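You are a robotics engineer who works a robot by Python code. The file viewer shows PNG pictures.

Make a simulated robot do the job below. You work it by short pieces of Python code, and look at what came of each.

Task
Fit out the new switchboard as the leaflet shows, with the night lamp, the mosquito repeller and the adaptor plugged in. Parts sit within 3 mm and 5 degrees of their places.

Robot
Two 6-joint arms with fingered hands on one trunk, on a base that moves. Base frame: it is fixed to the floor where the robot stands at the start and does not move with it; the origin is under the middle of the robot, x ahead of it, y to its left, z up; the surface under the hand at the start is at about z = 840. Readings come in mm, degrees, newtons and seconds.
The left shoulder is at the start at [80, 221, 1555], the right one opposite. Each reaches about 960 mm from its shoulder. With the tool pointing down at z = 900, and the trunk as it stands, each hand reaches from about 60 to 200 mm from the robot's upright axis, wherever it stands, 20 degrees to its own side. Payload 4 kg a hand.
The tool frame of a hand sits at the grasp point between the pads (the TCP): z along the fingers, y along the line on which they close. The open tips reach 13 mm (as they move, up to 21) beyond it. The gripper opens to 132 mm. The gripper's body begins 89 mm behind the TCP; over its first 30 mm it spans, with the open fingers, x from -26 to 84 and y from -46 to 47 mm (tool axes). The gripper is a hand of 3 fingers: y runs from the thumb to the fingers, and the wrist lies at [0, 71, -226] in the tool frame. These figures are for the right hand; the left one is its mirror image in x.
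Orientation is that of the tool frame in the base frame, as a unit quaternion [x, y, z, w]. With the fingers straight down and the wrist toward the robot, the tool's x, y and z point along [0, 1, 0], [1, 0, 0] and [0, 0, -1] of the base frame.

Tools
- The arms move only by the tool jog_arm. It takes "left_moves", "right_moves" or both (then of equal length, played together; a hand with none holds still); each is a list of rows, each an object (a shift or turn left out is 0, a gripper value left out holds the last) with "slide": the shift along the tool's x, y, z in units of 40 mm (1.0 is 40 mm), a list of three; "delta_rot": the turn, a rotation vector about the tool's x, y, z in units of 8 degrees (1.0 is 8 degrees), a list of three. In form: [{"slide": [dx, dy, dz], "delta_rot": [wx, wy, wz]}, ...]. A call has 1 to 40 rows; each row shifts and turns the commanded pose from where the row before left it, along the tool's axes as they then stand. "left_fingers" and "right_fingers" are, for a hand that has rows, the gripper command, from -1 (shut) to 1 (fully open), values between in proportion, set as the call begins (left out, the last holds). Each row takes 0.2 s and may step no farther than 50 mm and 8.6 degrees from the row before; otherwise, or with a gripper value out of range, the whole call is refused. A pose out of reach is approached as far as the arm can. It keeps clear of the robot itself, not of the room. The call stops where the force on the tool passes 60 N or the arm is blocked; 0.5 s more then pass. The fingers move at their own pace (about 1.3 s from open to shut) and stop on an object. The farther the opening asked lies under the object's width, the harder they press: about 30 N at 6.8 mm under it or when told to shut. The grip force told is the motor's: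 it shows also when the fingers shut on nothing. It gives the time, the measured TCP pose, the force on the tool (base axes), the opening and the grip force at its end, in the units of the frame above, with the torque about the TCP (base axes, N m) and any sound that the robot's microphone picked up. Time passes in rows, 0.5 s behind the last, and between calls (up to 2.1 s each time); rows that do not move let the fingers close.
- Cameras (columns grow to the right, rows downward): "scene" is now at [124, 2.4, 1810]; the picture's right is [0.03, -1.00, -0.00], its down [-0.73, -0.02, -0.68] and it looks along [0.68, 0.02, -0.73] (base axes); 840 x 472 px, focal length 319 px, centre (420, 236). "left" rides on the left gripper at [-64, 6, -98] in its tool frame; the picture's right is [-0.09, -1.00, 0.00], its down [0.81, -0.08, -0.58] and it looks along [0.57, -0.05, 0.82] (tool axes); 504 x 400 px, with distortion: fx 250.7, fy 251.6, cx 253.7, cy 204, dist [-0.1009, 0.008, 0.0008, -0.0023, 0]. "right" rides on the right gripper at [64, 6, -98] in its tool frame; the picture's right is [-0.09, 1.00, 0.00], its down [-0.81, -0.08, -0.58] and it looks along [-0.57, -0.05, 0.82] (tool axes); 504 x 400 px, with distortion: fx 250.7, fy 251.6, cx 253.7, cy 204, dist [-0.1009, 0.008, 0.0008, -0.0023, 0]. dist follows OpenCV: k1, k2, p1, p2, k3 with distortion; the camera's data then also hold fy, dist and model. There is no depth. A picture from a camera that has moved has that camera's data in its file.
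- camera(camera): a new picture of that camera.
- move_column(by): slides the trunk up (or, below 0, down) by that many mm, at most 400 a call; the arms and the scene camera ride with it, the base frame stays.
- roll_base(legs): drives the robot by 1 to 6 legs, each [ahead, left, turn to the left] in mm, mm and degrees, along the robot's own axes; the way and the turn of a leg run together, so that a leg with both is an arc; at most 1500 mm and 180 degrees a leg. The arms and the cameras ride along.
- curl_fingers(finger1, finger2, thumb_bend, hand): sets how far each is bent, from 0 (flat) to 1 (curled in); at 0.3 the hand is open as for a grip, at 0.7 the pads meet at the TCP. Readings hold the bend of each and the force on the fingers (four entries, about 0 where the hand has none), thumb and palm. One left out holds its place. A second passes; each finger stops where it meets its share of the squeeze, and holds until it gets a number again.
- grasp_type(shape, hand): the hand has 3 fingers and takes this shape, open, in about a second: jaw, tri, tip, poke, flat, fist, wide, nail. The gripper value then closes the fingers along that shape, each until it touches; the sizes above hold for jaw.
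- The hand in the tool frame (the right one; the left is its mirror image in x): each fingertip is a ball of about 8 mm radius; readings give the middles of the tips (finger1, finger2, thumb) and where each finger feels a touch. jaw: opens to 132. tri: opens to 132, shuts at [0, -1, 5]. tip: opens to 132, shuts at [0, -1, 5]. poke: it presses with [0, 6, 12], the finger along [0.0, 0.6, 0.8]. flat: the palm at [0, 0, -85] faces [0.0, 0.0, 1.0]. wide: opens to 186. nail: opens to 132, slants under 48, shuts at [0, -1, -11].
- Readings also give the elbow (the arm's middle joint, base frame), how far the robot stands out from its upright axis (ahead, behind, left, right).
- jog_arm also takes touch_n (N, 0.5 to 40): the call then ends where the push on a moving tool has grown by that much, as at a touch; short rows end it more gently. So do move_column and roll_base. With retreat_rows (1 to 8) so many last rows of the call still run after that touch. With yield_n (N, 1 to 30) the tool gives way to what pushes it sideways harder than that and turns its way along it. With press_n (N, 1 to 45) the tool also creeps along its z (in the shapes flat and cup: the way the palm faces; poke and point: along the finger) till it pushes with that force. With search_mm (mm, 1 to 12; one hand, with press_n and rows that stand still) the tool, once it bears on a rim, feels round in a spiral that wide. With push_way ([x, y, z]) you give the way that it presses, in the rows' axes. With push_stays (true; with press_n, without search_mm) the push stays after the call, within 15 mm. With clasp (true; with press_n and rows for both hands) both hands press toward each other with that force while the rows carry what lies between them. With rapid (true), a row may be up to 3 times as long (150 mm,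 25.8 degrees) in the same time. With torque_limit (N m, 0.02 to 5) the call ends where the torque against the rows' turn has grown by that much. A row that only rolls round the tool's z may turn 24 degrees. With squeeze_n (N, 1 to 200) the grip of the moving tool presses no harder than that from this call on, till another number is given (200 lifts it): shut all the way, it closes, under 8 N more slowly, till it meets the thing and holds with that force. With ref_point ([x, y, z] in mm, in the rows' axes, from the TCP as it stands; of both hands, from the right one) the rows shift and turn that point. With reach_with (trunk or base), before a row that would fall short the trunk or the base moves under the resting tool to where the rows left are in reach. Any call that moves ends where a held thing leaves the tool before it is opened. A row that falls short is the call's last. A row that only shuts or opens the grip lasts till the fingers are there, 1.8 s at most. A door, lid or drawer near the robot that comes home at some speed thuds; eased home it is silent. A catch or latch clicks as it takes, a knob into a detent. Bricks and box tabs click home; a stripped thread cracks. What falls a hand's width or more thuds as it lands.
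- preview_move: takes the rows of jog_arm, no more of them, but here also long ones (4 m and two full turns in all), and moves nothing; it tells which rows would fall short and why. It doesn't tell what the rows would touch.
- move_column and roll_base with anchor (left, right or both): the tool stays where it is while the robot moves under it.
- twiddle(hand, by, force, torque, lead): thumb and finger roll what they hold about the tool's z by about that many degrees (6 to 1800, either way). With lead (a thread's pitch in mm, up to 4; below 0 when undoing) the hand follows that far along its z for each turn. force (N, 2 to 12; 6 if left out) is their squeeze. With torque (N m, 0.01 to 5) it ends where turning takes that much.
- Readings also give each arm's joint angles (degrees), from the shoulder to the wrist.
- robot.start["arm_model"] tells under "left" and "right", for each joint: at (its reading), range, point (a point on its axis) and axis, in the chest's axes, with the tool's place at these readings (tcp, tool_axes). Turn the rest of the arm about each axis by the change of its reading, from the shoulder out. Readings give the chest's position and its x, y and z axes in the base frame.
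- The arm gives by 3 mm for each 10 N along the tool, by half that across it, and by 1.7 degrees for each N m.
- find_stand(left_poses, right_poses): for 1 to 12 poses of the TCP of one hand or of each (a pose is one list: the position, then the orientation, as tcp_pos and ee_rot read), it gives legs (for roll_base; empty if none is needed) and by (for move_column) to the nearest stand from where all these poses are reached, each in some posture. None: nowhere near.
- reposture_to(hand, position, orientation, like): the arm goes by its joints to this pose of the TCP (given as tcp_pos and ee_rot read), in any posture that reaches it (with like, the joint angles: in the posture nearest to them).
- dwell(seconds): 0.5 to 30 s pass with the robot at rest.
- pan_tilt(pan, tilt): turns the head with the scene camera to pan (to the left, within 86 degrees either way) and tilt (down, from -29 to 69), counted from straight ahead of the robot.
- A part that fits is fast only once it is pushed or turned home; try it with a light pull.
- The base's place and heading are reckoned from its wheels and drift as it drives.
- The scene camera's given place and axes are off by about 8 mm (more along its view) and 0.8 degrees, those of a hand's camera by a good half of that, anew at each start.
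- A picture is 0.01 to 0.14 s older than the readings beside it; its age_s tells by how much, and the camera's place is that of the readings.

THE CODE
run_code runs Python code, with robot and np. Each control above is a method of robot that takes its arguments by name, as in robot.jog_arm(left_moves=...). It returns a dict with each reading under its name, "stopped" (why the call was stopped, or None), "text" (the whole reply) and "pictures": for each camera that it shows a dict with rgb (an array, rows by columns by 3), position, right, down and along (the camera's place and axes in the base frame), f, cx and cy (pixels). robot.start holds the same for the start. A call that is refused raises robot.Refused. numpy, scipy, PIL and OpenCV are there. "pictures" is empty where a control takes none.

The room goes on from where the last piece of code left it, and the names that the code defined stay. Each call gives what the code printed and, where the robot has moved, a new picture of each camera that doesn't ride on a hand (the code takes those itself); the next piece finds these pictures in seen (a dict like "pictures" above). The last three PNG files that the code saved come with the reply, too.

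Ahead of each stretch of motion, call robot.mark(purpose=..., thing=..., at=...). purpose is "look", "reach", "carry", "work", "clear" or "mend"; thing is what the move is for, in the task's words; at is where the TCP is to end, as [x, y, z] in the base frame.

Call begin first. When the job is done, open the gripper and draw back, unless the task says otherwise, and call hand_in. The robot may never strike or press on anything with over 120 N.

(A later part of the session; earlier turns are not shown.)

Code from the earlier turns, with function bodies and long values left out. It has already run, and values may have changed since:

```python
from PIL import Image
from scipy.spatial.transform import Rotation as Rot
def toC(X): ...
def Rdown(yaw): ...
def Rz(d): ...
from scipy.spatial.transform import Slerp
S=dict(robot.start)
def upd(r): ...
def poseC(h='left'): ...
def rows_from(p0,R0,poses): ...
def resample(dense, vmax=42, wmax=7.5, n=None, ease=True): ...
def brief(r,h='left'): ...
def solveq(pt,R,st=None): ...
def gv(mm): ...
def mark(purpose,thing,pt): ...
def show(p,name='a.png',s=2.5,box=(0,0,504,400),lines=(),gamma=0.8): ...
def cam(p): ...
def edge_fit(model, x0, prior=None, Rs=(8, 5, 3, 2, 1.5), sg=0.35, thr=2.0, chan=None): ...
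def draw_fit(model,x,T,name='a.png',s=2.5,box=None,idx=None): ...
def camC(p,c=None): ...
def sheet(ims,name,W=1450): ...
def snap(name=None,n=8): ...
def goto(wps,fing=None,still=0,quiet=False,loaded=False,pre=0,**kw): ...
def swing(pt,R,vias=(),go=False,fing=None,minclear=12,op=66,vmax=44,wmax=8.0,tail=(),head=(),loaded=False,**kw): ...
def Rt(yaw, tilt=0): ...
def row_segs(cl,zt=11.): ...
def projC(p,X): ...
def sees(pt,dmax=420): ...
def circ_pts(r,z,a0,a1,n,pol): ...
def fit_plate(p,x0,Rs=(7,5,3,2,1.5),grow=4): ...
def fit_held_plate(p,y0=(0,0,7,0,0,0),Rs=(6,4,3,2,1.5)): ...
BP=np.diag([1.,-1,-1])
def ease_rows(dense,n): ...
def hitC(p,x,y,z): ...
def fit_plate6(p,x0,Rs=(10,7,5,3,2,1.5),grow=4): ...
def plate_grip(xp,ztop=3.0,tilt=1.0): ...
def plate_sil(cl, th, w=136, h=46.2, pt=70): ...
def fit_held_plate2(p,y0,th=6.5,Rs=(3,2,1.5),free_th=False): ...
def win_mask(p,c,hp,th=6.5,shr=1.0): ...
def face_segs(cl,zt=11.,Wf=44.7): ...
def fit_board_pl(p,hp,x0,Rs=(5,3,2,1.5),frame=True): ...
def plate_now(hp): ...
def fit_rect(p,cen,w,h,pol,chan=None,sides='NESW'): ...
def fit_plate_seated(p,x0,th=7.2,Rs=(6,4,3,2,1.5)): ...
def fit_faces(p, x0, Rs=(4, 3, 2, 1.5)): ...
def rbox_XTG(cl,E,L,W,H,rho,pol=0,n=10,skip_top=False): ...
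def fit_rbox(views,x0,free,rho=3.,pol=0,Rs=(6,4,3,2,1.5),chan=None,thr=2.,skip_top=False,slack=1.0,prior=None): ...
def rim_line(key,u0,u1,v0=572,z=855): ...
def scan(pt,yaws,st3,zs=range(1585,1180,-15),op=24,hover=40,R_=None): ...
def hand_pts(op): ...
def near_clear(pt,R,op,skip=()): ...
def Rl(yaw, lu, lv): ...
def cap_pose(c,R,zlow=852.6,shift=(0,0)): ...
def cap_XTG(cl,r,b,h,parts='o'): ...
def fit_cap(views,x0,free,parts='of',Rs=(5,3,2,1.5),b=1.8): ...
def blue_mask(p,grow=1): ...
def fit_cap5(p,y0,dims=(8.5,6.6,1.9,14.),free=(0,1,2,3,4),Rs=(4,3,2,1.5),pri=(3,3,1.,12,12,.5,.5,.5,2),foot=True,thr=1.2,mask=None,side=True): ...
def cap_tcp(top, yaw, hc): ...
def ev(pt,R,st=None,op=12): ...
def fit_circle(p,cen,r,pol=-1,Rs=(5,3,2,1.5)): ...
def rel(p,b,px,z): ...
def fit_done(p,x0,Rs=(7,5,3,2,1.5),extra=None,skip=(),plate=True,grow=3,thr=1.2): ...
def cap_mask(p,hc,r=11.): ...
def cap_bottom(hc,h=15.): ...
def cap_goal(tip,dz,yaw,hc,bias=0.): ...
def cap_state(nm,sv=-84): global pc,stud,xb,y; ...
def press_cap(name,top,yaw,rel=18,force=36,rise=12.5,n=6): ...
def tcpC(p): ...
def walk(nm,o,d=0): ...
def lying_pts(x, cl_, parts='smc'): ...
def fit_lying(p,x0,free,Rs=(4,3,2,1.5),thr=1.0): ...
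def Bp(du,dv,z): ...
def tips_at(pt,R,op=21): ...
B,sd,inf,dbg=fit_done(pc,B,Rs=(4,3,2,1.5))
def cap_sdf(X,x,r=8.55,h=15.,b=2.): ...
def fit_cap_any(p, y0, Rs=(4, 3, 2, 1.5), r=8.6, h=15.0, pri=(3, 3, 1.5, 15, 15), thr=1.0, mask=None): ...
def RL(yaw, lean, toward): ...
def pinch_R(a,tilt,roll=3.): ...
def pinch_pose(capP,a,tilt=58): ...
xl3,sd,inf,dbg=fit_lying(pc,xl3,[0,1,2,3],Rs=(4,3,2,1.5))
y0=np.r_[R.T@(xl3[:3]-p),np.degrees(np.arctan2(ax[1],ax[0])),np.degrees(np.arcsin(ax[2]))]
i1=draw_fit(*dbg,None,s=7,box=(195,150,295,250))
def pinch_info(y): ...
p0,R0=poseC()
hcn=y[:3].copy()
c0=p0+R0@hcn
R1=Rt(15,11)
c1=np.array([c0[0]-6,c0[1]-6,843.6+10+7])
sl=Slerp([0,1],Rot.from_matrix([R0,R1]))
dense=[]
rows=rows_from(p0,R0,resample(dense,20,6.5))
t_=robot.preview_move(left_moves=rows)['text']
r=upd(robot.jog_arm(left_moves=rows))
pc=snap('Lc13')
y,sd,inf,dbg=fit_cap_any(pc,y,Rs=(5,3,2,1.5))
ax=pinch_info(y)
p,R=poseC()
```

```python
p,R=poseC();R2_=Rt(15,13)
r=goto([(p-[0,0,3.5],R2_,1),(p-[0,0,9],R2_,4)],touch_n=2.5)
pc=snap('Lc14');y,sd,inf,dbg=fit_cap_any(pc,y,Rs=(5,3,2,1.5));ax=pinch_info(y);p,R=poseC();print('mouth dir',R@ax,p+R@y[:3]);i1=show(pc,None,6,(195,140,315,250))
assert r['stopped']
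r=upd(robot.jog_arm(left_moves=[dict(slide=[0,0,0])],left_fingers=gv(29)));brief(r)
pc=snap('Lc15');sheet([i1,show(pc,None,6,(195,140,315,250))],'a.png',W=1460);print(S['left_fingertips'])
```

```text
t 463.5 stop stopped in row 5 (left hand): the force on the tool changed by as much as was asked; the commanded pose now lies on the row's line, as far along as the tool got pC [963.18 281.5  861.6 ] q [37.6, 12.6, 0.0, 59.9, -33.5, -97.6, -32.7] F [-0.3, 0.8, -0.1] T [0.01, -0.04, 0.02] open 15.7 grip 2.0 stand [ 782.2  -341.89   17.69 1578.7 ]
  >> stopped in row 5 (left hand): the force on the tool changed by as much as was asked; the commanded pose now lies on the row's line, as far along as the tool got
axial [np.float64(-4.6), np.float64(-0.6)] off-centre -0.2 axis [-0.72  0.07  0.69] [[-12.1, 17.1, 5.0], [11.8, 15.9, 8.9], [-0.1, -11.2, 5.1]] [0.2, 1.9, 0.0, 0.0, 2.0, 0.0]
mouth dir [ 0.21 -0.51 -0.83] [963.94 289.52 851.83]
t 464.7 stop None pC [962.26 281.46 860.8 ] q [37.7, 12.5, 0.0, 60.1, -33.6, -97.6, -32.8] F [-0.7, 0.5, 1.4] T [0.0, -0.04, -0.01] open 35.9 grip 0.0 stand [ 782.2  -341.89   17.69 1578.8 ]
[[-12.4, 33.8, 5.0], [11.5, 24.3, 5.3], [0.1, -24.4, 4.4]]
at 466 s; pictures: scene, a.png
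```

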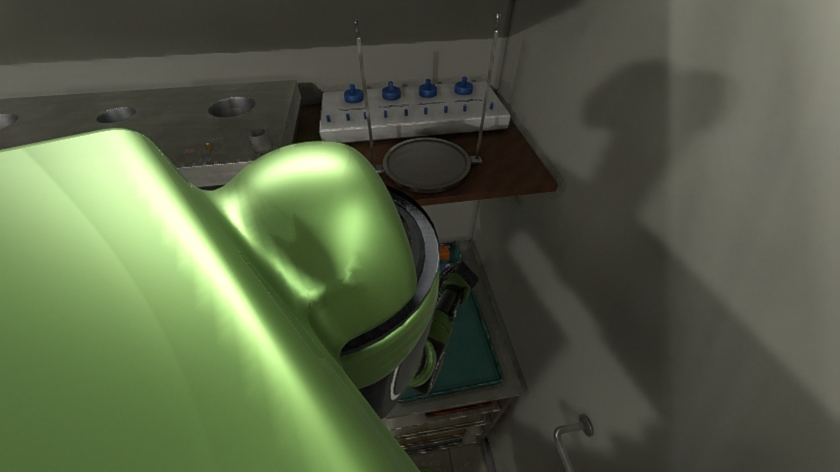

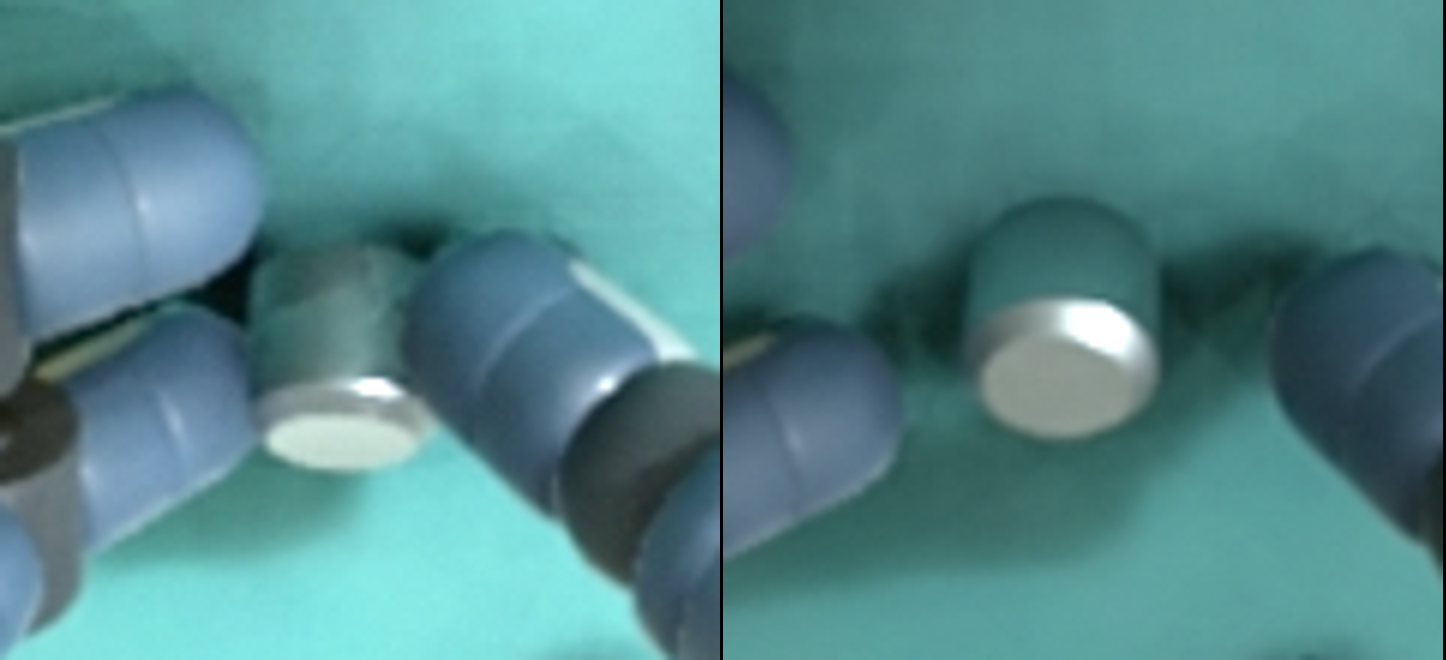

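```python
p,R=poseC();CAPD=(8.6,6.6,2.1,15.)
def fit_cap_up(p_,top,free=(0,1,2),Rs=(6,4,3,2,1.5)):
    t,R=tcpC(p_);up=R.T@[0,0,1.];rv=np.cross([0,0,-1.],up);rv=np.degrees(rv/np.linalg.norm(rv)*np.arccos(-up[2])) if np.linalg.norm(rv)>1e-6 else rv
    y,sd,inf,dbg=fit_cap5(p_,np.r_[R.T@(np.array(top)-t),rv[:2]],dims=CAPD,free=free,Rs=Rs,pri=(5,5,2,1,1,.5,.5,.5,2));return t+R@y[:3],y,inf,dbg
top=hitC(pc,195+(1058-723)/6,140+385/6,858);top,y,inf,dbg=fit_cap_up(pc,top);print(top,y[:3],inf,p)
Rg=RL(8,2,188);g=top-Rg@[1.0,3.0,2.3];print(g-p,ev(g,Rg))
mark('mend','first cap',g)
r=goto([((p+g)/2+[0,0,1],Slerp([0,1],Rot.from_matrix([R,Rg]))(.5).as_matrix(),1),(g,Rg,2)],fing=gv(25))
pc=snap('Lc16');top,y,inf,dbg=fit_cap_up(pc,top);print(top,y[:5],inf,S['left_fingertips']);draw_fit(*dbg,'a.png',s=7,box=(195,140,315,250))
```

```text
[961.53 289.48 857.8 ] [7.05 1.44 5.68] {'n': 79, 'N': 94, 'mad': 0.11, 'inl': 0.92} [962.15 281.22 861.72]
[-3.53  6.84 -1.73] ([42.5, 18.5, 0.0, 52.6, -29.2, -95.7, -48.7], 19.3, {'leaf': 274, 'back': 238, 'shelf': 157, 'right': 103})
t 467.6 stop None pC [958.34 288.19 859.7 ] q [43.2, 17.9, 0.0, 53.2, -29.4, -96.0, -49.1] F [-0.6, 0.2, 3.1] T [0.09, 0.07, -0.01] open 25.7 grip 0.0 stand [ 782.2  -341.89   17.69 1578.7 ]
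[960.62 290.09 859.45] [1.09 3.11 1.09 1.85 0.17] {'n': 68, 'N': 94, 'mad': 0.14, 'inl': 0.94} [[-12.4, 21.3, 4.9], [12.1, 20.8, 5.4], [0.4, -21.6, 4.5]]
at 468 s; pictures: scene, a.png
```

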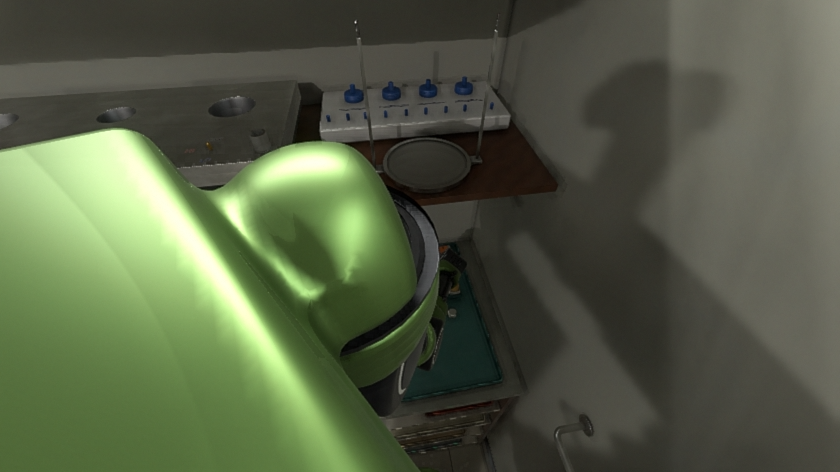

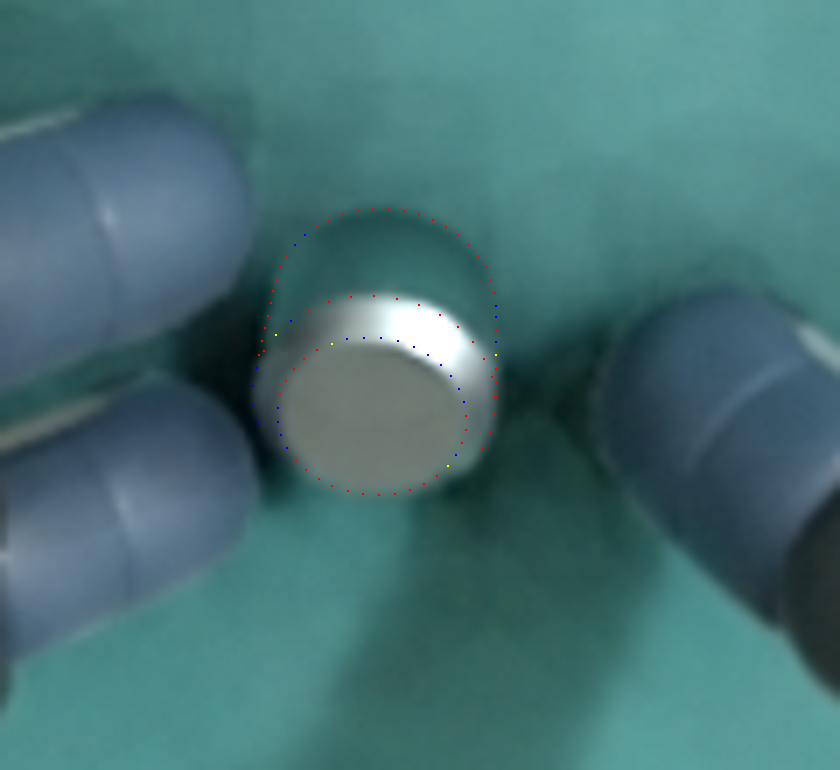

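```python
p,R=poseC();y_up=y.copy()
r=upd(robot.jog_arm(left_moves=[dict(slide=[0,0,-1.7/40]),dict(slide=[0,0,0])],left_fingers=gv(19)))
r=upd(robot.jog_arm(left_moves=[dict(slide=[0,0,0])],left_fingers=-1,squeeze_n=14));brief(r);print(S['left_fingertips'],S['left_finger forces'])
pc=snap('Lc17');y,sd,inf,dbg=fit_cap5(pc,np.r_[y_up[:2],y_up[2]+.7,y_up[3:5]],dims=CAPD);print(y[:5],sd,inf);i1=draw_fit(*dbg,None,s=9,box=(215,155,290,225))
p,R=poseC();mark('carry','first cap',(466,330,910));r=goto([(p+[0,0,5],R,1),(p+[0,0,22],R,1)])
pc=snap('Lc18');hc,sd,inf,dbg=fit_cap5(pc,y,dims=CAPD);print(hc[:5],sd,inf,S['left_fingertips'],S['left_finger forces']);sheet(i1+draw_fit(*dbg,None,s=9,box=(215,155,290,225)),'a.png')
```

```text
t 470.3 stop None pC [958.84 288.25 860.1 ] q [43.2, 17.8, 0.0, 53.6, -29.3, -96.2, -49.1] F [0.9, 0.1, -0.4] T [0.04, 0.01, -0.01] open 8.3 grip 13.7 stand [ 782.27 -341.96   17.69 1579.  ]
[[-11.9, 10.1, 3.8], [11.2, 9.5, 5.7], [-1.1, -10.5, 2.6]] [7.0, 7.8, 0.0, 0.0, 13.0, 0.0]
[-0.73  1.9   0.37  1.29  6.66] [0.5  0.12 0.83 1.42 0.98] {'n': 24, 'N': 94, 'mad': 0.29, 'inl': 0.71}
t 471.4 stop None pC [958.55 287.97 883.8 ] q [43.3, 15.8, 0.0, 60.7, -29.7, -100.6, -51.7] F [0.2, 0.5, -0.3] T [0.0, 0.01, 0.02] open 8.3 grip 14.3 stand [ 782.27 -341.96   17.69 1579.  ]
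[-1.35  2.01 -0.52  3.19  8.11] [0.46 0.12 0.75 0.87 0.67] {'n': 29, 'N': 94, 'mad': 0.18, 'inl': 0.69} [[-11.9, 10.1, 3.8], [11.2, 9.5, 5.7], [-1.1, -10.5, 2.6]] [7.1, 7.9, 0.0, 0.0, 12.8, 0.0]
at 471 s; pictures: scene, a.png
```

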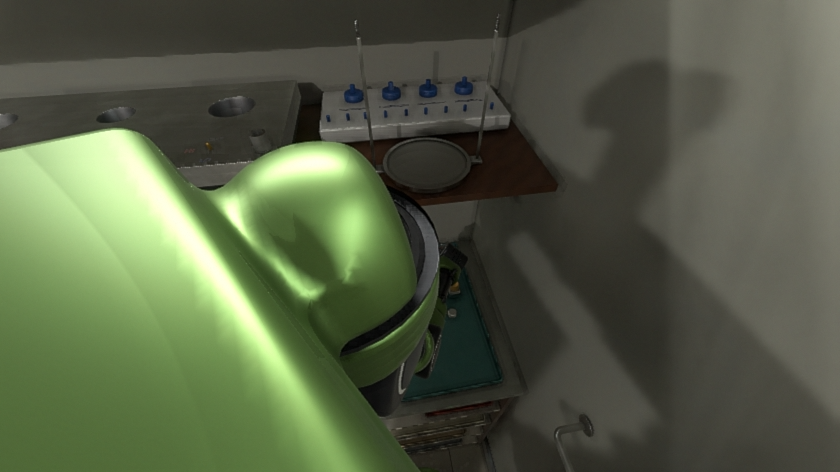

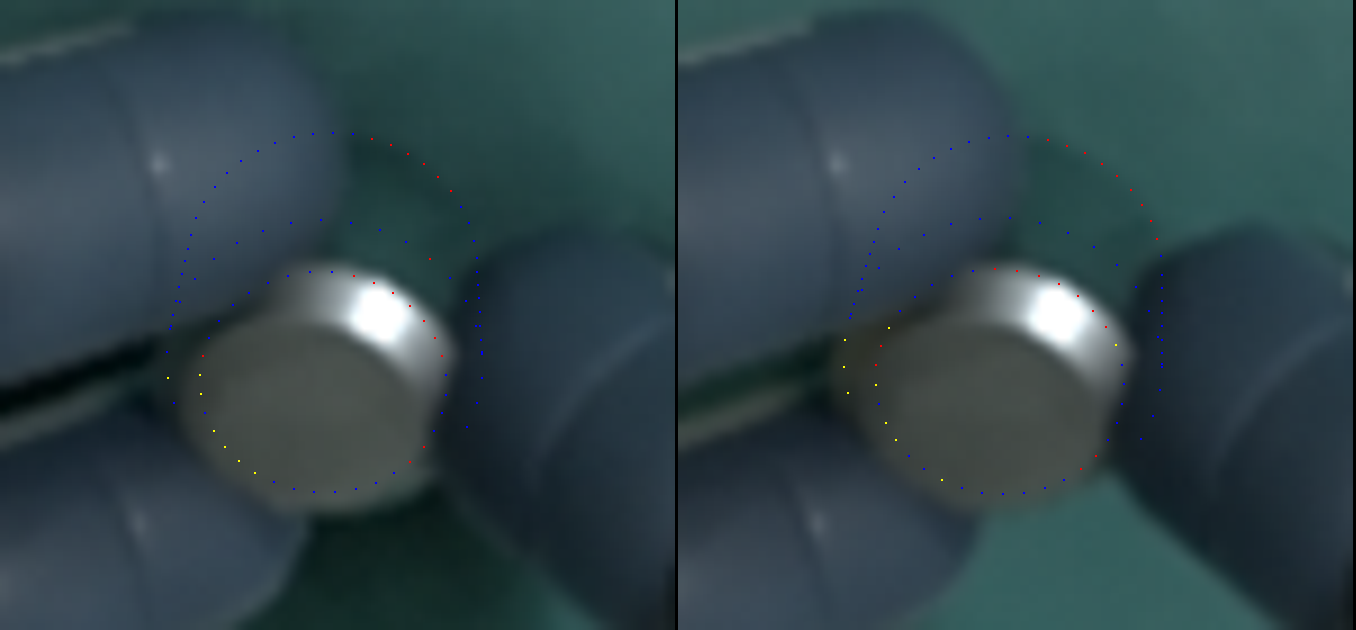

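```python
def fit_cap5(p,y0,dims=(8.6,6.6,2.1,15.),free=(0,1,2,3,4),Rs=(3,2,1.5),pri=(3,3,1.,8,8,.5,.5,.5,2),foot=True,thr=.7,mask=None,side=True):
    c=cam(p);s_=p['S'];R=Rot.from_quat(s_['left_ee_rot']).as_matrix();t=np.array(s_['left_tcp_pos']);mk=blue_mask(p,0) if mask is None else mask
    x0=np.r_[y0[:5],dims];free=list(free);ct=R.T@(c['position']-t)
    def model(y):
        x=x0.copy();x[free]=y;Mt=Rot.from_rotvec(np.radians([x[3],x[4],0])).as_matrix()@BP;cl=Mt.T@(ct-x[:3]);az=np.degrees(np.arctan2(cl[1],cl[0]));r,r1,b,h=x[5:]
        o=[circ_pts(r1,0,az,az+350,36,0),circ_pts(r,-b,az-125,az+125,26,0)]
        if foot: o.append(circ_pts(r,-h,az-80,az+80,22,0))
        if side:
          for sg in(1,-1):
            a=np.radians(az+sg*83);zz=np.linspace(-h+1,-b-1,7);o.append((np.c_[np.full(7,r*np.cos(a)),np.full(7,r*np.sin(a)),zz],np.tile([0,0,sg*1.],(7,1)),np.full(7,0)))
        X,T_,G=[np.concatenate([q[i] for q in o]) for i in range(3)];M=R@Mt
        return [(p,c,X@M.T+R@x[:3]+t,T_@M.T,G,mk)]
    y,sd,inf,T=edge_fit(model,x0[free],lambda y:(y-x0[free])/np.array(pri)[free],Rs,thr=thr);x=x0.copy();x[free]=y
    return x,sd,inf,(model,y,T)
hc,sd,inf,dbg=fit_cap5(pc,(1.9,3.5,1.3,3,0));print(hc[:5],sd,inf,cap_bottom(hc))
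i1=draw_fit(*dbg,None,s=9,box=(215,155,290,225))[0]
a=pc['rgb'][155:225,215:290];a=np.clip((a-25)/(95-25),0,1)*255;sheet([i1,Image.fromarray(a.astype(np.uint8)).resize((675,630),Image.BICUBIC)],'a.png')
```

```text
[ 1.67  2.84  0.71  6.45 -4.64] [0.26 0.05 0.42 0.62 0.51] {'n': 56, 'N': 98, 'mad': 0.14, 'inl': 0.91} [ 0.46  1.16 15.56]
at 471 s; pictures: a.png
```

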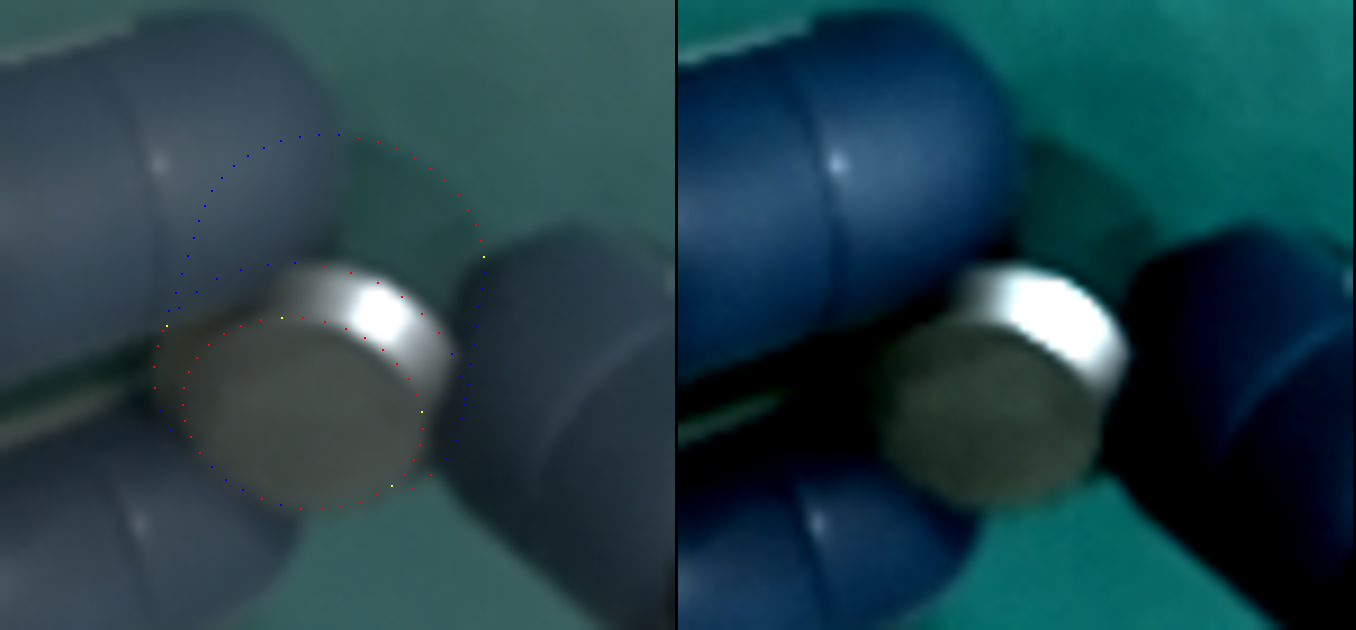

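```python
stud=B[:3]+Rz(B[3])@[0,-84,19]
def cap_goal(tip,dz,yaw,hc,bias=0.,k=1.):
    Mt=Rot.from_rotvec(np.radians([hc[3]*k,hc[4]*k,0])).as_matrix();R=Rdown(yaw)@Mt.T
    return tip+[0,0,dz]-R@(cap_bottom(hc)-[bias,0,0]),R
for k in (1,.75,.5):
  for yw in (20,30,40):
    pt,R=cap_goal(stud,-11,yw,hc,k=k);print(k,yw,ev(pt,R),(np.array(S['left_fingertips'])@R.T+pt-B[:3]).round(1).tolist())
```

```text
1 20 ([104.7, 24.5, 0.0, 51.7, -34.5, -68.0, -89.8], 2.3, {'leaf': 15, 'back': 209, 'shelf': 129, 'right': 355}) [[11.7, -93.9, 19.7], [3.3, -72.3, 19.6], [-11.4, -90.8, 19.4]]
1 30 ([104.2, 26.1, 0.0, 49.2, -35.1, -73.0, -80.4], 2.8, {'leaf': 19, 'back': 201, 'shelf': 120, 'right': 356}) [[13.2, -91.7, 19.7], [1.2, -71.9, 19.6], [-10.0, -92.7, 19.4]]
1 40 ([103.9, 27.9, 0.0, 46.2, -34.6, -77.8, -71.3], 3.1, {'leaf': 23, 'back': 193, 'shelf': 109, 'right': 357}) [[14.4, -89.3, 19.7], [-0.9, -71.9, 19.6], [-8.4, -94.3, 19.4]]
0.75 20 ([103.8, 25.4, 0.0, 50.2, -36.4, -68.8, -88.8], 3.2, {'leaf': 17, 'back': 202, 'shelf': 123, 'right': 355}) [[11.9, -93.6, 19.7], [3.5, -72.0, 19.2], [-11.2, -90.5, 19.8]]
0.75 30 ([103.5, 27.3, 0.0, 47.0, -36.7, -73.9, -79.5], 3.5, {'leaf': 22, 'back': 193, 'shelf': 112, 'right': 356}) [[13.4, -91.3, 19.7], [1.4, -71.5, 19.2], [-9.9, -92.4, 19.8]]
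0.75 40 ([103.2, 29.6, 0.0, 43.3, -36.0, -78.5, -70.5], 3.8, {'leaf': 28, 'back': 185, 'shelf': 99, 'right': 357}) [[14.5, -88.9, 19.7], [-0.8, -71.5, 19.2], [-8.3, -93.9, 19.8]]
0.5 20 ([103.0, 26.3, 0.0, 48.4, -38.3, -69.7, -87.7], 4.0, {'leaf': 19, 'back': 195, 'shelf': 117, 'right': 355}) [[12.1, -93.2, 19.7], [3.7, -71.6, 18.7], [-10.9, -90.2, 20.2]]
0.5 30 ([102.7, 28.7, 0.0, 44.5, -38.3, -74.6, -78.6], 4.3, {'leaf': 26, 'back': 186, 'shelf': 103, 'right': 356}) [[13.6, -91.0, 19.7], [1.5, -71.2, 18.7], [-9.7, -92.0, 20.2]]
0.5 40 ([102.6, 31.4, 0.0, 39.9, -37.3, -79.0, -69.5], 4.4, {'leaf': 33, 'back': 177, 'shelf': 87, 'right': 358}) [[14.6, -88.5, 19.7], [-0.7, -71.1, 18.7], [-8.2, -93.5, 20.2]]
at 471 s; pictures: none, as the robot has not moved
```

```python
YW=38;pt,R=cap_goal(stud,14,YW,hc,k=.8);p0,R0=poseC()
via=[solveq(np.array([800,375,925.]),RL(15,7,260)),solveq(np.array([590,368,945.]),RL(30,5,250))]
swing(pt+[0,0,12],R,vias=via,tail=[(pt,R)],op=14)
mark('carry','first cap',(466,330,910))
swing(pt+[0,0,12],R,vias=via,tail=[(pt,R)],op=14,go=True,vmax=38)
print(S['left_fingertips'],S['left_finger forces'])
def cap_state(nm,sv=-84,pri=(1.5,1.5,1.,4,4,.5,.5,.5,2),Rs=(6,4,3,2,1.5)):
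    global B,stud,pc,y
    pc=snap(nm,n=10);y,sd,inf,dbg=fit_cap5(pc,hc,pri=pri);print('cap',y[:5],inf);draw_fit(*dbg,'a.png',s=8,box=(205,125,300,225))
    B,sd,inf,dbg=fit_done(pc,B,extra=cap_mask(pc,y),Rs=Rs);print('board',B,inf)
    p,R=poseC();stud=B[:3]+Rz(B[3])@[0,sv,19];Mt=Rot.from_rotvec(np.radians([y[3],y[4],0])).as_matrix()
    print('bottom-tip',p+R@cap_bottom(y)-stud,'top',p+R@y[:3]-B[:3],'lean',np.degrees(R@Mt@[0,0,-1])[:2],'\n tips',(np.array(S['left_fingertips'])@R.T+p-B[:3]).round(1).tolist(),S['left_finger forces'],S['left_wrist_force'])
cap_state('Pc2a')
```

```text
({'leaf': (46, 5), 'shelf': (117, 1), 'counter': (26, 6), 'back': (142, 3), 'right': (107, 3)}, 885, 3)
14 [[956, 288, 885], [891, 345, 909], [812, 377, 925], [725, 384, 933], [632, 379, 942], [544, 359, 946]] every row is in reach
({'leaf': (46, 5), 'shelf': (117, 1), 'counter': (26, 6), 'back': (142, 3), 'right': (107, 3)}, 885, 3)
t 475.7 stop None pC [465.57 329.12 931.  ] q [104.1, 26.9, 0.0, 52.8, -35.6, -82.3, -76.7] F [0.4, -0.4, -0.1] T [0.02, 0.04, -0.04] open 8.4 grip 13.5 stand [ 782.27 -341.96   17.69 1579.  ]
[[-11.9, 10.1, 3.8], [11.2, 9.5, 5.7], [-1.1, -10.5, 2.6]] [7.6, 8.2, 0.0, 0.0, 12.5, 0.0]
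cap [ 1.31  3.03 -0.17  3.64 -6.78] {'n': 61, 'N': 98, 'mad': 0.29, 'inl': 0.89}
board [465.85 413.   884.09  -0.13] {'n': 224, 'N': 298, 'mad': 0.18, 'inl': 0.92}
bottom-tip [ 1.13  2.71 14.56] top [  0.16 -80.87  48.53] lean [-2.99  1.63] 
 tips [[14.0, -86.6, 44.4], [-0.6, -68.5, 43.9], [-9.0, -90.7, 44.4]] [7.6, 8.2, 0.0, 0.0, 12.5, 0.0] [0.4, -0.4, -0.1]
at 476 s; pictures: scene, a.png
```

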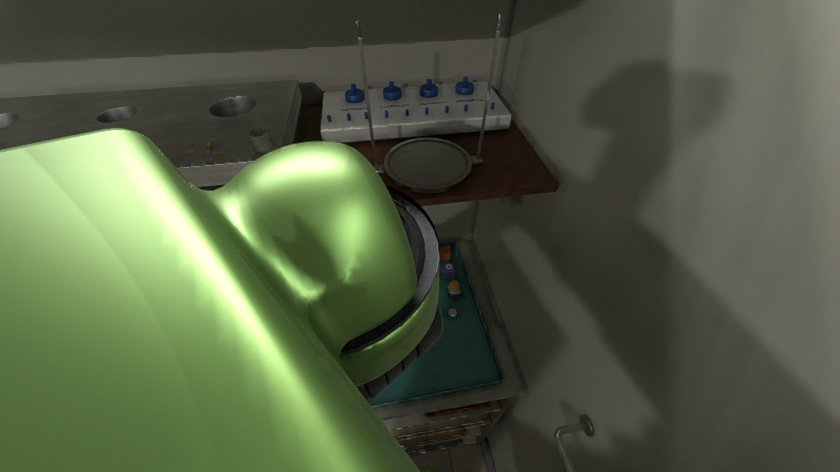

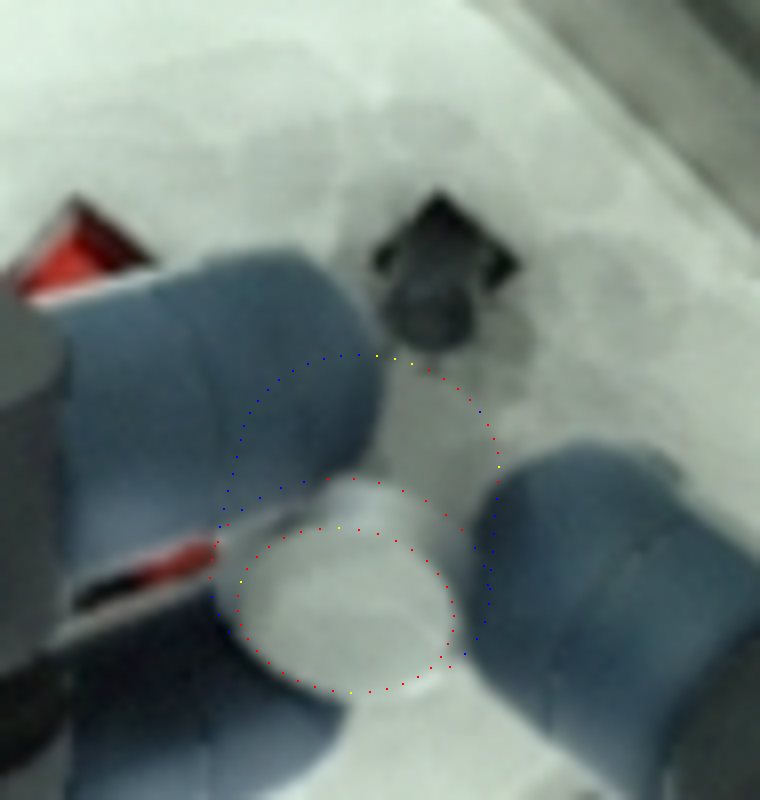

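```python
hc=np.r_[(2*hc[:5]+y[:5])/3,CAPD];print(hc[:5],cap_bottom(hc),projC(pc,stud)[0]-[205,125])
pt,R=cap_goal(stud,3.5,YW,hc,k=.85);p,_=poseC();print(pt-p)
r=goto([(np.r_[pt[:2],p[2]-2],R,1),(pt,R,3)],touch_n=5)
cap_state('Pc2b',Rs=(4,3,2,1.5));p,R=poseC();print('by hc',p+R@cap_bottom(hc)-stud)
```

```text
[ 1.55  2.91  0.41  5.52 -5.35] [ 0.15  1.47 15.28] [53.22 41.97]
[ -0.06  -3.01 -10.46]
t 476.9 stop None pC [464.94 325.68 920.4 ] q [104.3, 26.5, 0.0, 51.5, -35.8, -80.3, -75.0] F [0.3, -0.3, 0.2] T [0.0, 0.0, 0.03] open 8.0 grip 14.5 stand [ 782.2  -341.89   17.69 1579.  ]
cap [ 0.97  2.21 -0.85  3.56 -5.58] {'n': 65, 'N': 98, 'mad': 0.14, 'inl': 0.89}
board [467.84 412.81 884.1   -0.1 ] {'n': 230, 'N': 298, 'mad': 0.19, 'inl': 0.92}
bottom-tip [-0.08 -0.79  3.64] top [ -0.7  -84.8   37.63] lean [-1.82 -0.03] 
 tips [[13.6, -89.5, 32.7], [-1.2, -71.6, 32.6], [-10.9, -93.7, 32.5]] [7.1, 8.0, 0.0, 0.0, 11.6, 0.1] [0.3, -0.3, 0.2]
by hc [-0.31 -0.04  2.48]
at 477 s; pictures: scene, a.png
```

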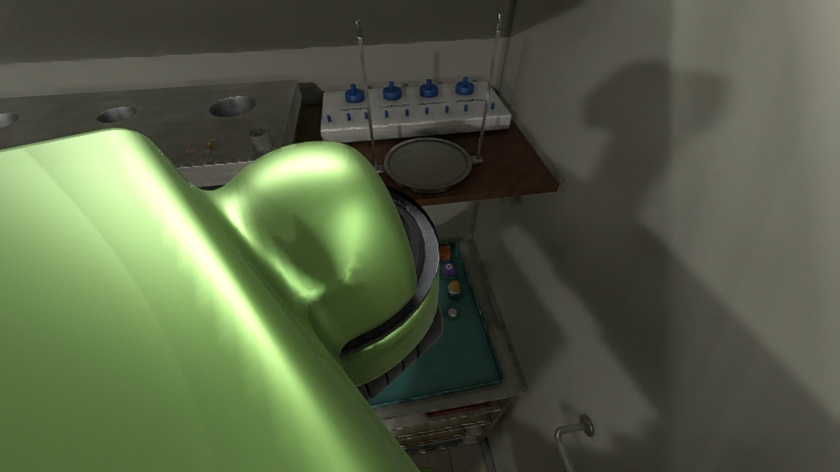

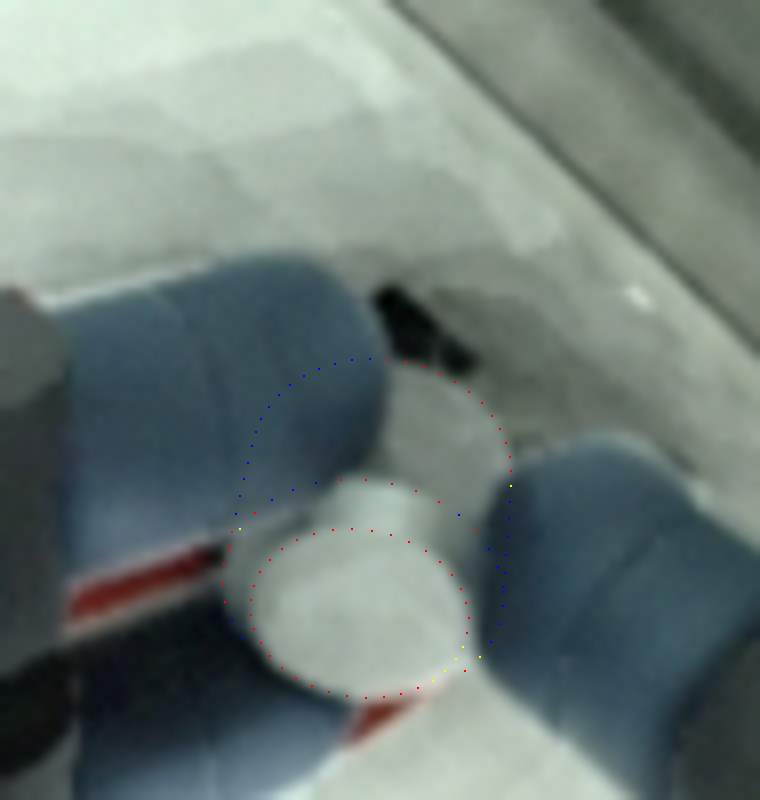

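```python
hc=np.r_[(hc[:5]+2*y[:5])/3,CAPD];p,R=poseC();d=np.array([.2,.4,0])
r=goto([(p+d-[0,0,1],R,1),(p+d-[0,0,15.5],R,8)],touch_n=4)
cap_state('Pc2c',Rs=(4,3,2,1.5));print(S['left_fingertips'],S['left_torque'])
```

```text
t 479.4 stop stopped in row 9 (left hand): the force on the tool changed by as much as was asked; the commanded pose now lies on the row's line, as far along as the tool got pC [465.34 326.87 908.2 ] q [104.2, 27.7, 0.0, 47.4, -36.2, -78.1, -73.2] F [-0.1, -0.4, 1.5] T [-0.02, 0.02, 0.02] open 8.0 grip 14.4 stand [ 782.27 -341.96   17.69 1579.  ]
  >> stopped in row 9 (left hand): the force on the tool changed by as much as was asked; the commanded pose now lies on the row's line, as far along as the tool got
cap [ 1.05  2.46 -0.72  4.03 -5.88] {'n': 61, 'N': 98, 'mad': 0.13, 'inl': 0.89}
board [465.22 413.14 883.45  -0.04] {'n': 234, 'N': 298, 'mad': 0.18, 'inl': 0.92}
bottom-tip [ 0.53  0.27 -8.5 ] top [  0.05 -83.58  25.5 ] lean [-1.63  0.56] 
 tips [[14.2, -88.5, 20.7], [-0.6, -70.6, 20.5], [-10.3, -92.7, 20.5]] [7.8, 8.6, 0.1, 0.0, 12.6, 0.1] [-0.1, -0.4, 1.5]
[[-11.9, 10.1, 3.8], [11.2, 9.5, 5.7], [0.0, -11.7, 3.0]] [-0.02, 0.02, 0.02]
at 479 s; pictures: scene, a.png
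```

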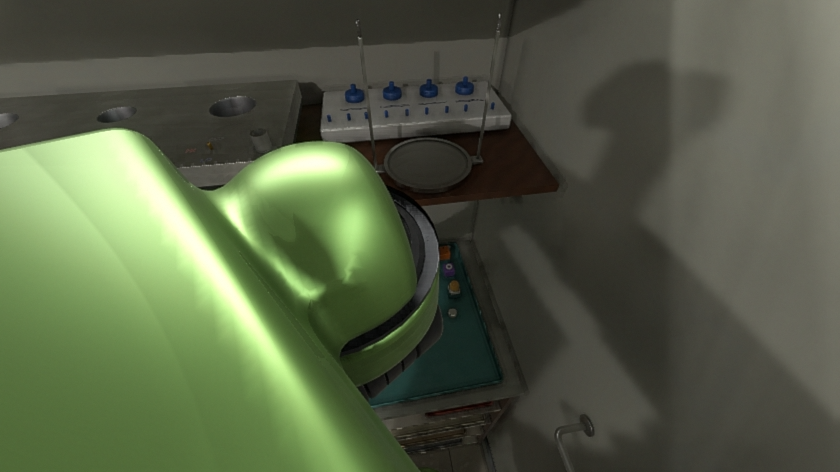

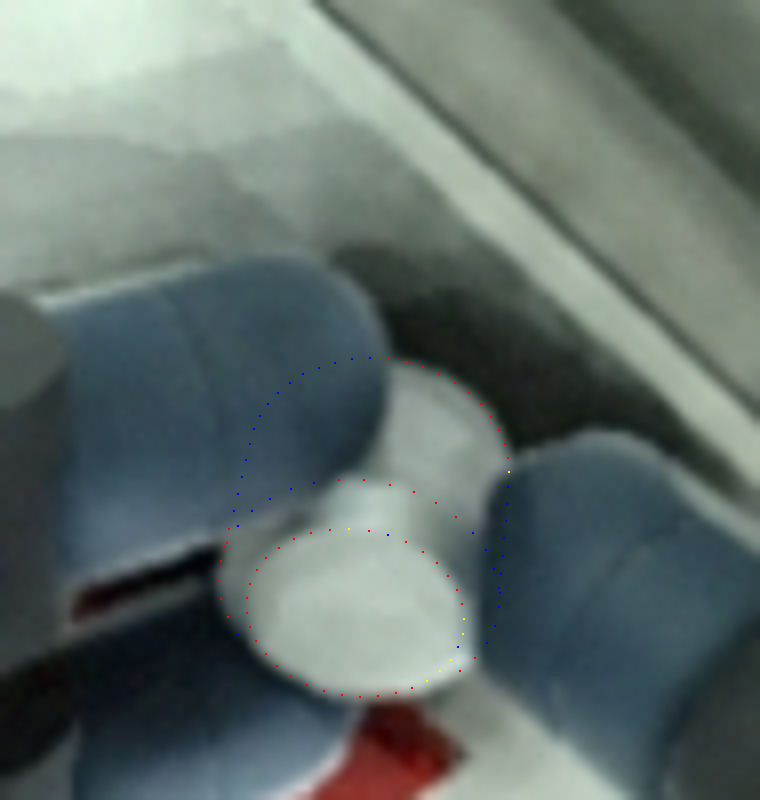

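```python
def down_way():
    return [float(v) for v in poseC()[1].T@[0,0,-1.]]
p,R=poseC();mark('work','first cap',p-[0,0,2])
r=upd(robot.jog_arm(left_moves=[dict(slide=[0,0,0])]*4,press_n=15,push_way=down_way(),squeeze_n=22));brief(r)
cap_state('Pc2d',Rs=(4,3,2,1.5));print(S['left_fingertips'],S['left_torque'])
def force_point():
    F=np.array(S['left_wrist_force']);T_=np.array(S['left_torque'])*1000;r_=np.cross(F,T_)/(F@F);r_=r_+F*((-14-r_[2])/F[2])
    return toC(np.array(S['left_tcp_pos'])+r_)-B[:3]
print('force acts at',force_point())
```

```text
t 480.4 stop None pC [463.52 325.59 907.1 ] q [104.3, 28.6, 0.0, 45.4, -36.4, -77.2, -72.5] F [-2.1, -2.5, 14.7] T [-0.15, 0.1, 0.01] open 9.2 grip 22.0 stand [ 782.27 -341.96   17.69 1578.2 ]
cap [ 0.7   4.27 -1.64  8.32 -3.87] {'n': 55, 'N': 98, 'mad': 0.11, 'inl': 0.85}
board [464.76 412.95 883.42  -0.05] {'n': 229, 'N': 298, 'mad': 0.2, 'inl': 0.92}
bottom-tip [-0.1  -0.22 -9.06] top [  0.61 -83.77  24.91] lean [2.97 1.71] 
 tips [[13.1, -89.4, 19.0], [-2.1, -70.7, 20.9], [-9.3, -93.5, 19.9]] [22.1, 13.8, 0.0, 0.0, 30.8, 0.0] [-2.1, -2.5, 14.7]
[[-11.9, 10.1, 3.8], [12.3, 9.8, 3.8], [-1.1, -9.9, 2.0]] [-0.15, 0.1, 0.01]
force acts at [ -0.69 -95.77   8.86]
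at 480 s; pictures: scene, a.png
```

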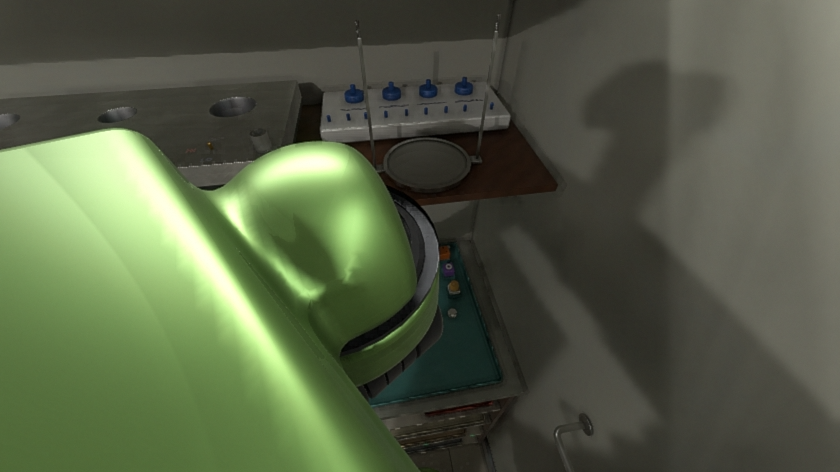

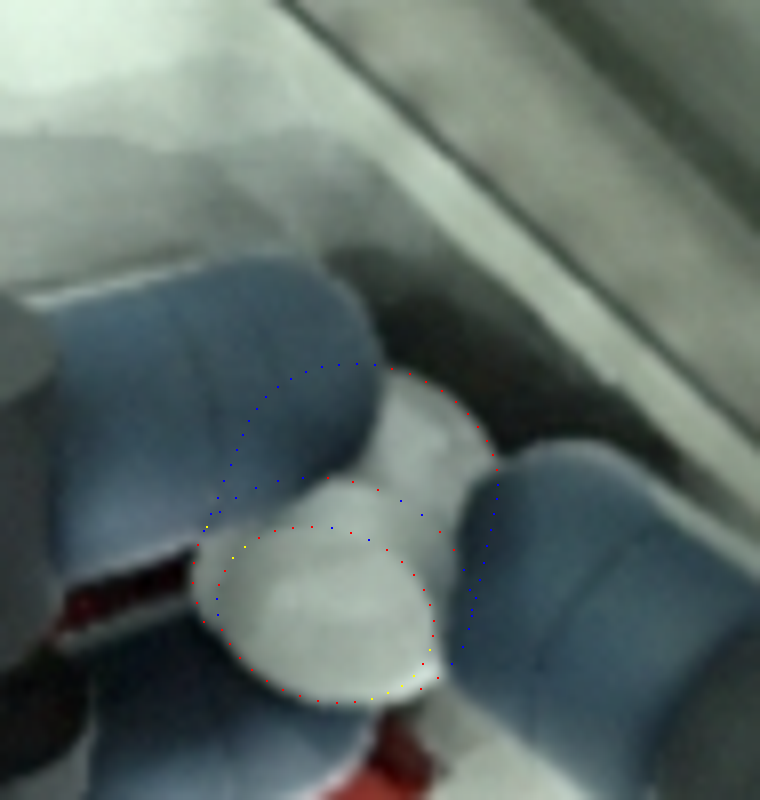

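```python
p,R=poseC()
r=goto([(p+[0,0,.6],R,2)],loaded=True,squeeze_n=8)
r=upd(robot.jog_arm(left_moves=[dict(slide=[0,0,0])],left_fingers=gv(27)));brief(r)
def cap_free(nm,sv=-84,z0=23.5,box=(205,125,300,225),s=8):
    global B,pc
    pc=snap(nm,n=14);B,sd,inf,dbg=fit_done(pc,B,Rs=(5,3,2,1.5));print('board',B,inf)
    top,y,inf,dbg=fit_cap_up(pc,B[:3]+Rz(B[3])@[0,sv,z0],Rs=(3,2,1.5));d=camC(pc)-top;rel_=top-B[:3]-Rz(B[3])@[0,sv,0]
    t=-(rel_[:2]@d[:2])/(d[:2]@d[:2]);print('top',rel_,inf,'if centred on the stud',(rel_+d*t).round(2))
    return draw_fit(*dbg,None,s=s,box=box)[0],top
i1,top=cap_free('Pc2e');sheet([i1,show(pc,None,7,(205,125,300,225),gamma=.9)],'a.png',W=1460)
```

```text
cmd offset [ 2.44  0.13 -7.03]
t 481.3 stop None pC [463.85 326.71 908.6 ] q [104.4, 28.0, 0.0, 46.8, -36.2, -77.8, -73.2] F [1.5, -1.9, 3.9] T [0.01, 0.0, -0.01] open 7.3 grip 7.7 stand [ 782.27 -341.82   17.69 1578.5 ]
t 482.9 stop None pC [462.91 326.25 909.5 ] q [104.4, 28.0, 0.0, 47.1, -36.3, -77.9, -73.2] F [-0.1, -1.4, 6.6] T [0.04, 0.14, 0.03] open 33.7 grip 0.0 stand [ 782.27 -341.96   17.69 1578.6 ]
board [466.3  415.17 884.52  -0.23] {'n': 215, 'N': 298, 'mad': 0.17, 'inl': 0.89}
top [ 0.6  -0.25 24.58] {'n': 96, 'N': 98, 'mad': 0.12, 'inl': 0.99} if centred on the stud [ 0.31  0.2  23.9 ]
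at 483 s; pictures: scene, a.png
```

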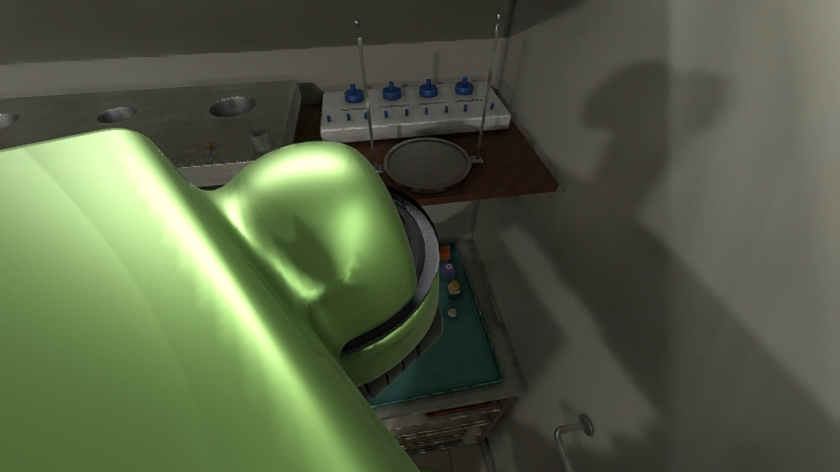

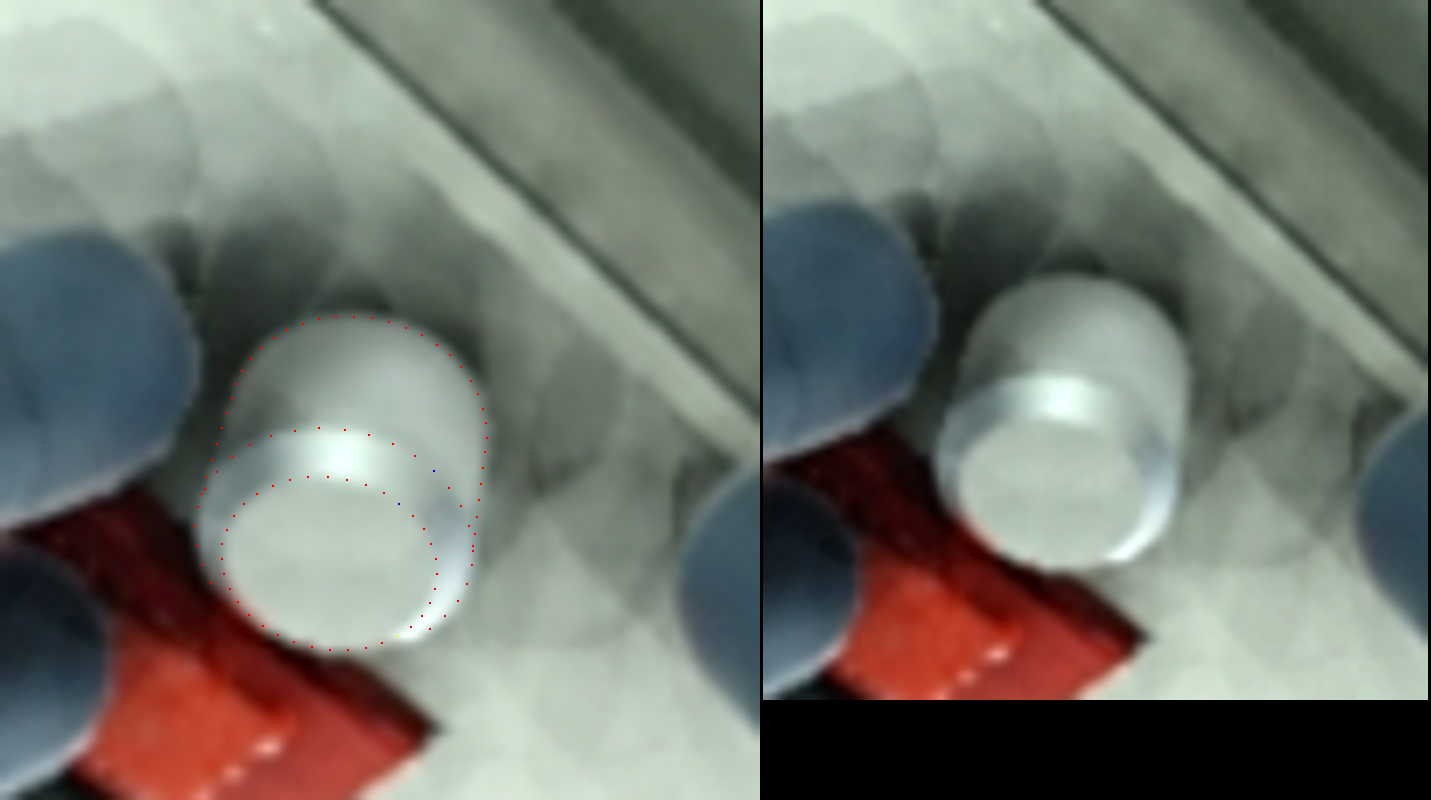

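```python
def press_top(name,top,yaw,force=43,rise=15.5,n=7,off=(.7,5.0,0),up=True,fing=-1,lean=None):
    p,R0=poseC();R=Rdown(yaw) if lean is None else lean;tgt=top+[0,0,rise]-R@off;mark('work',name,tgt-[0,0,4])
    if up: goto([(p+[0,0,7],None,1),(tgt+[0,0,1.5],R,1)],loaded=np.linalg.norm(S['left_wrist_force'])>3,quiet=True)
    upd(robot.jog_arm(left_moves=[dict(slide=[0,0,1/40])],left_fingers=fing,squeeze_n=200));print('above',poseC()[0]-tgt,S['left_fingertips'],S['left_finger forces'])
    r=upd(robot.jog_arm(left_moves=[dict(slide=[0,0,0])]*n,press_n=force));brief(r)
    print('  tips',S['left_fingertips'],S['left_finger forces'],poseC()[0]-top,'force at',force_point());return r
top=B[:3]+Rz(B[3])@[0,-84,23.8]
r=press_top('first cap',top,36)
pc=snap('Pc2f');B,sd,inf,dbg=fit_done(pc,B,Rs=(5,3,2,1.5));p,R=poseC();print((np.array(S['left_fingertips'])@R.T+p-B[:3]).round(1).tolist())
```

```text
above [ 0.94  0.7  -0.52] [[-12.1, 13.1, 5.4], [12.0, 13.5, 5.2], [-0.1, -13.5, 4.6]] [0.1, 0.0, 0.1, 0.0, 0.0, 0.1]
t 486.9 stop None pC [459.44 328.08 916.4 ] q [102.5, 35.8, 0.0, 33.0, -41.3, -77.9, -71.7] F [-6.3, -7.2, 42.1] T [-0.18, 0.07, -0.03] open 0.0 grip 19.3 stand [ 782.27 -341.96   17.69 1578.  ]
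  >> heard: snap
  tips [[-12.0, -0.1, 1.3], [11.7, 2.4, 3.2], [-0.2, -1.7, 1.4]] [30.7, 0.1, 0.0, 0.1, 39.5, 0.1] [-6.53 -3.09  8.08] force at [ -5.19 -88.17  17.88]
[[0.4, -95.1, 30.8], [-11.6, -74.5, 29.0], [-7.8, -86.5, 30.8]]
at 487 s; pictures: scene
```

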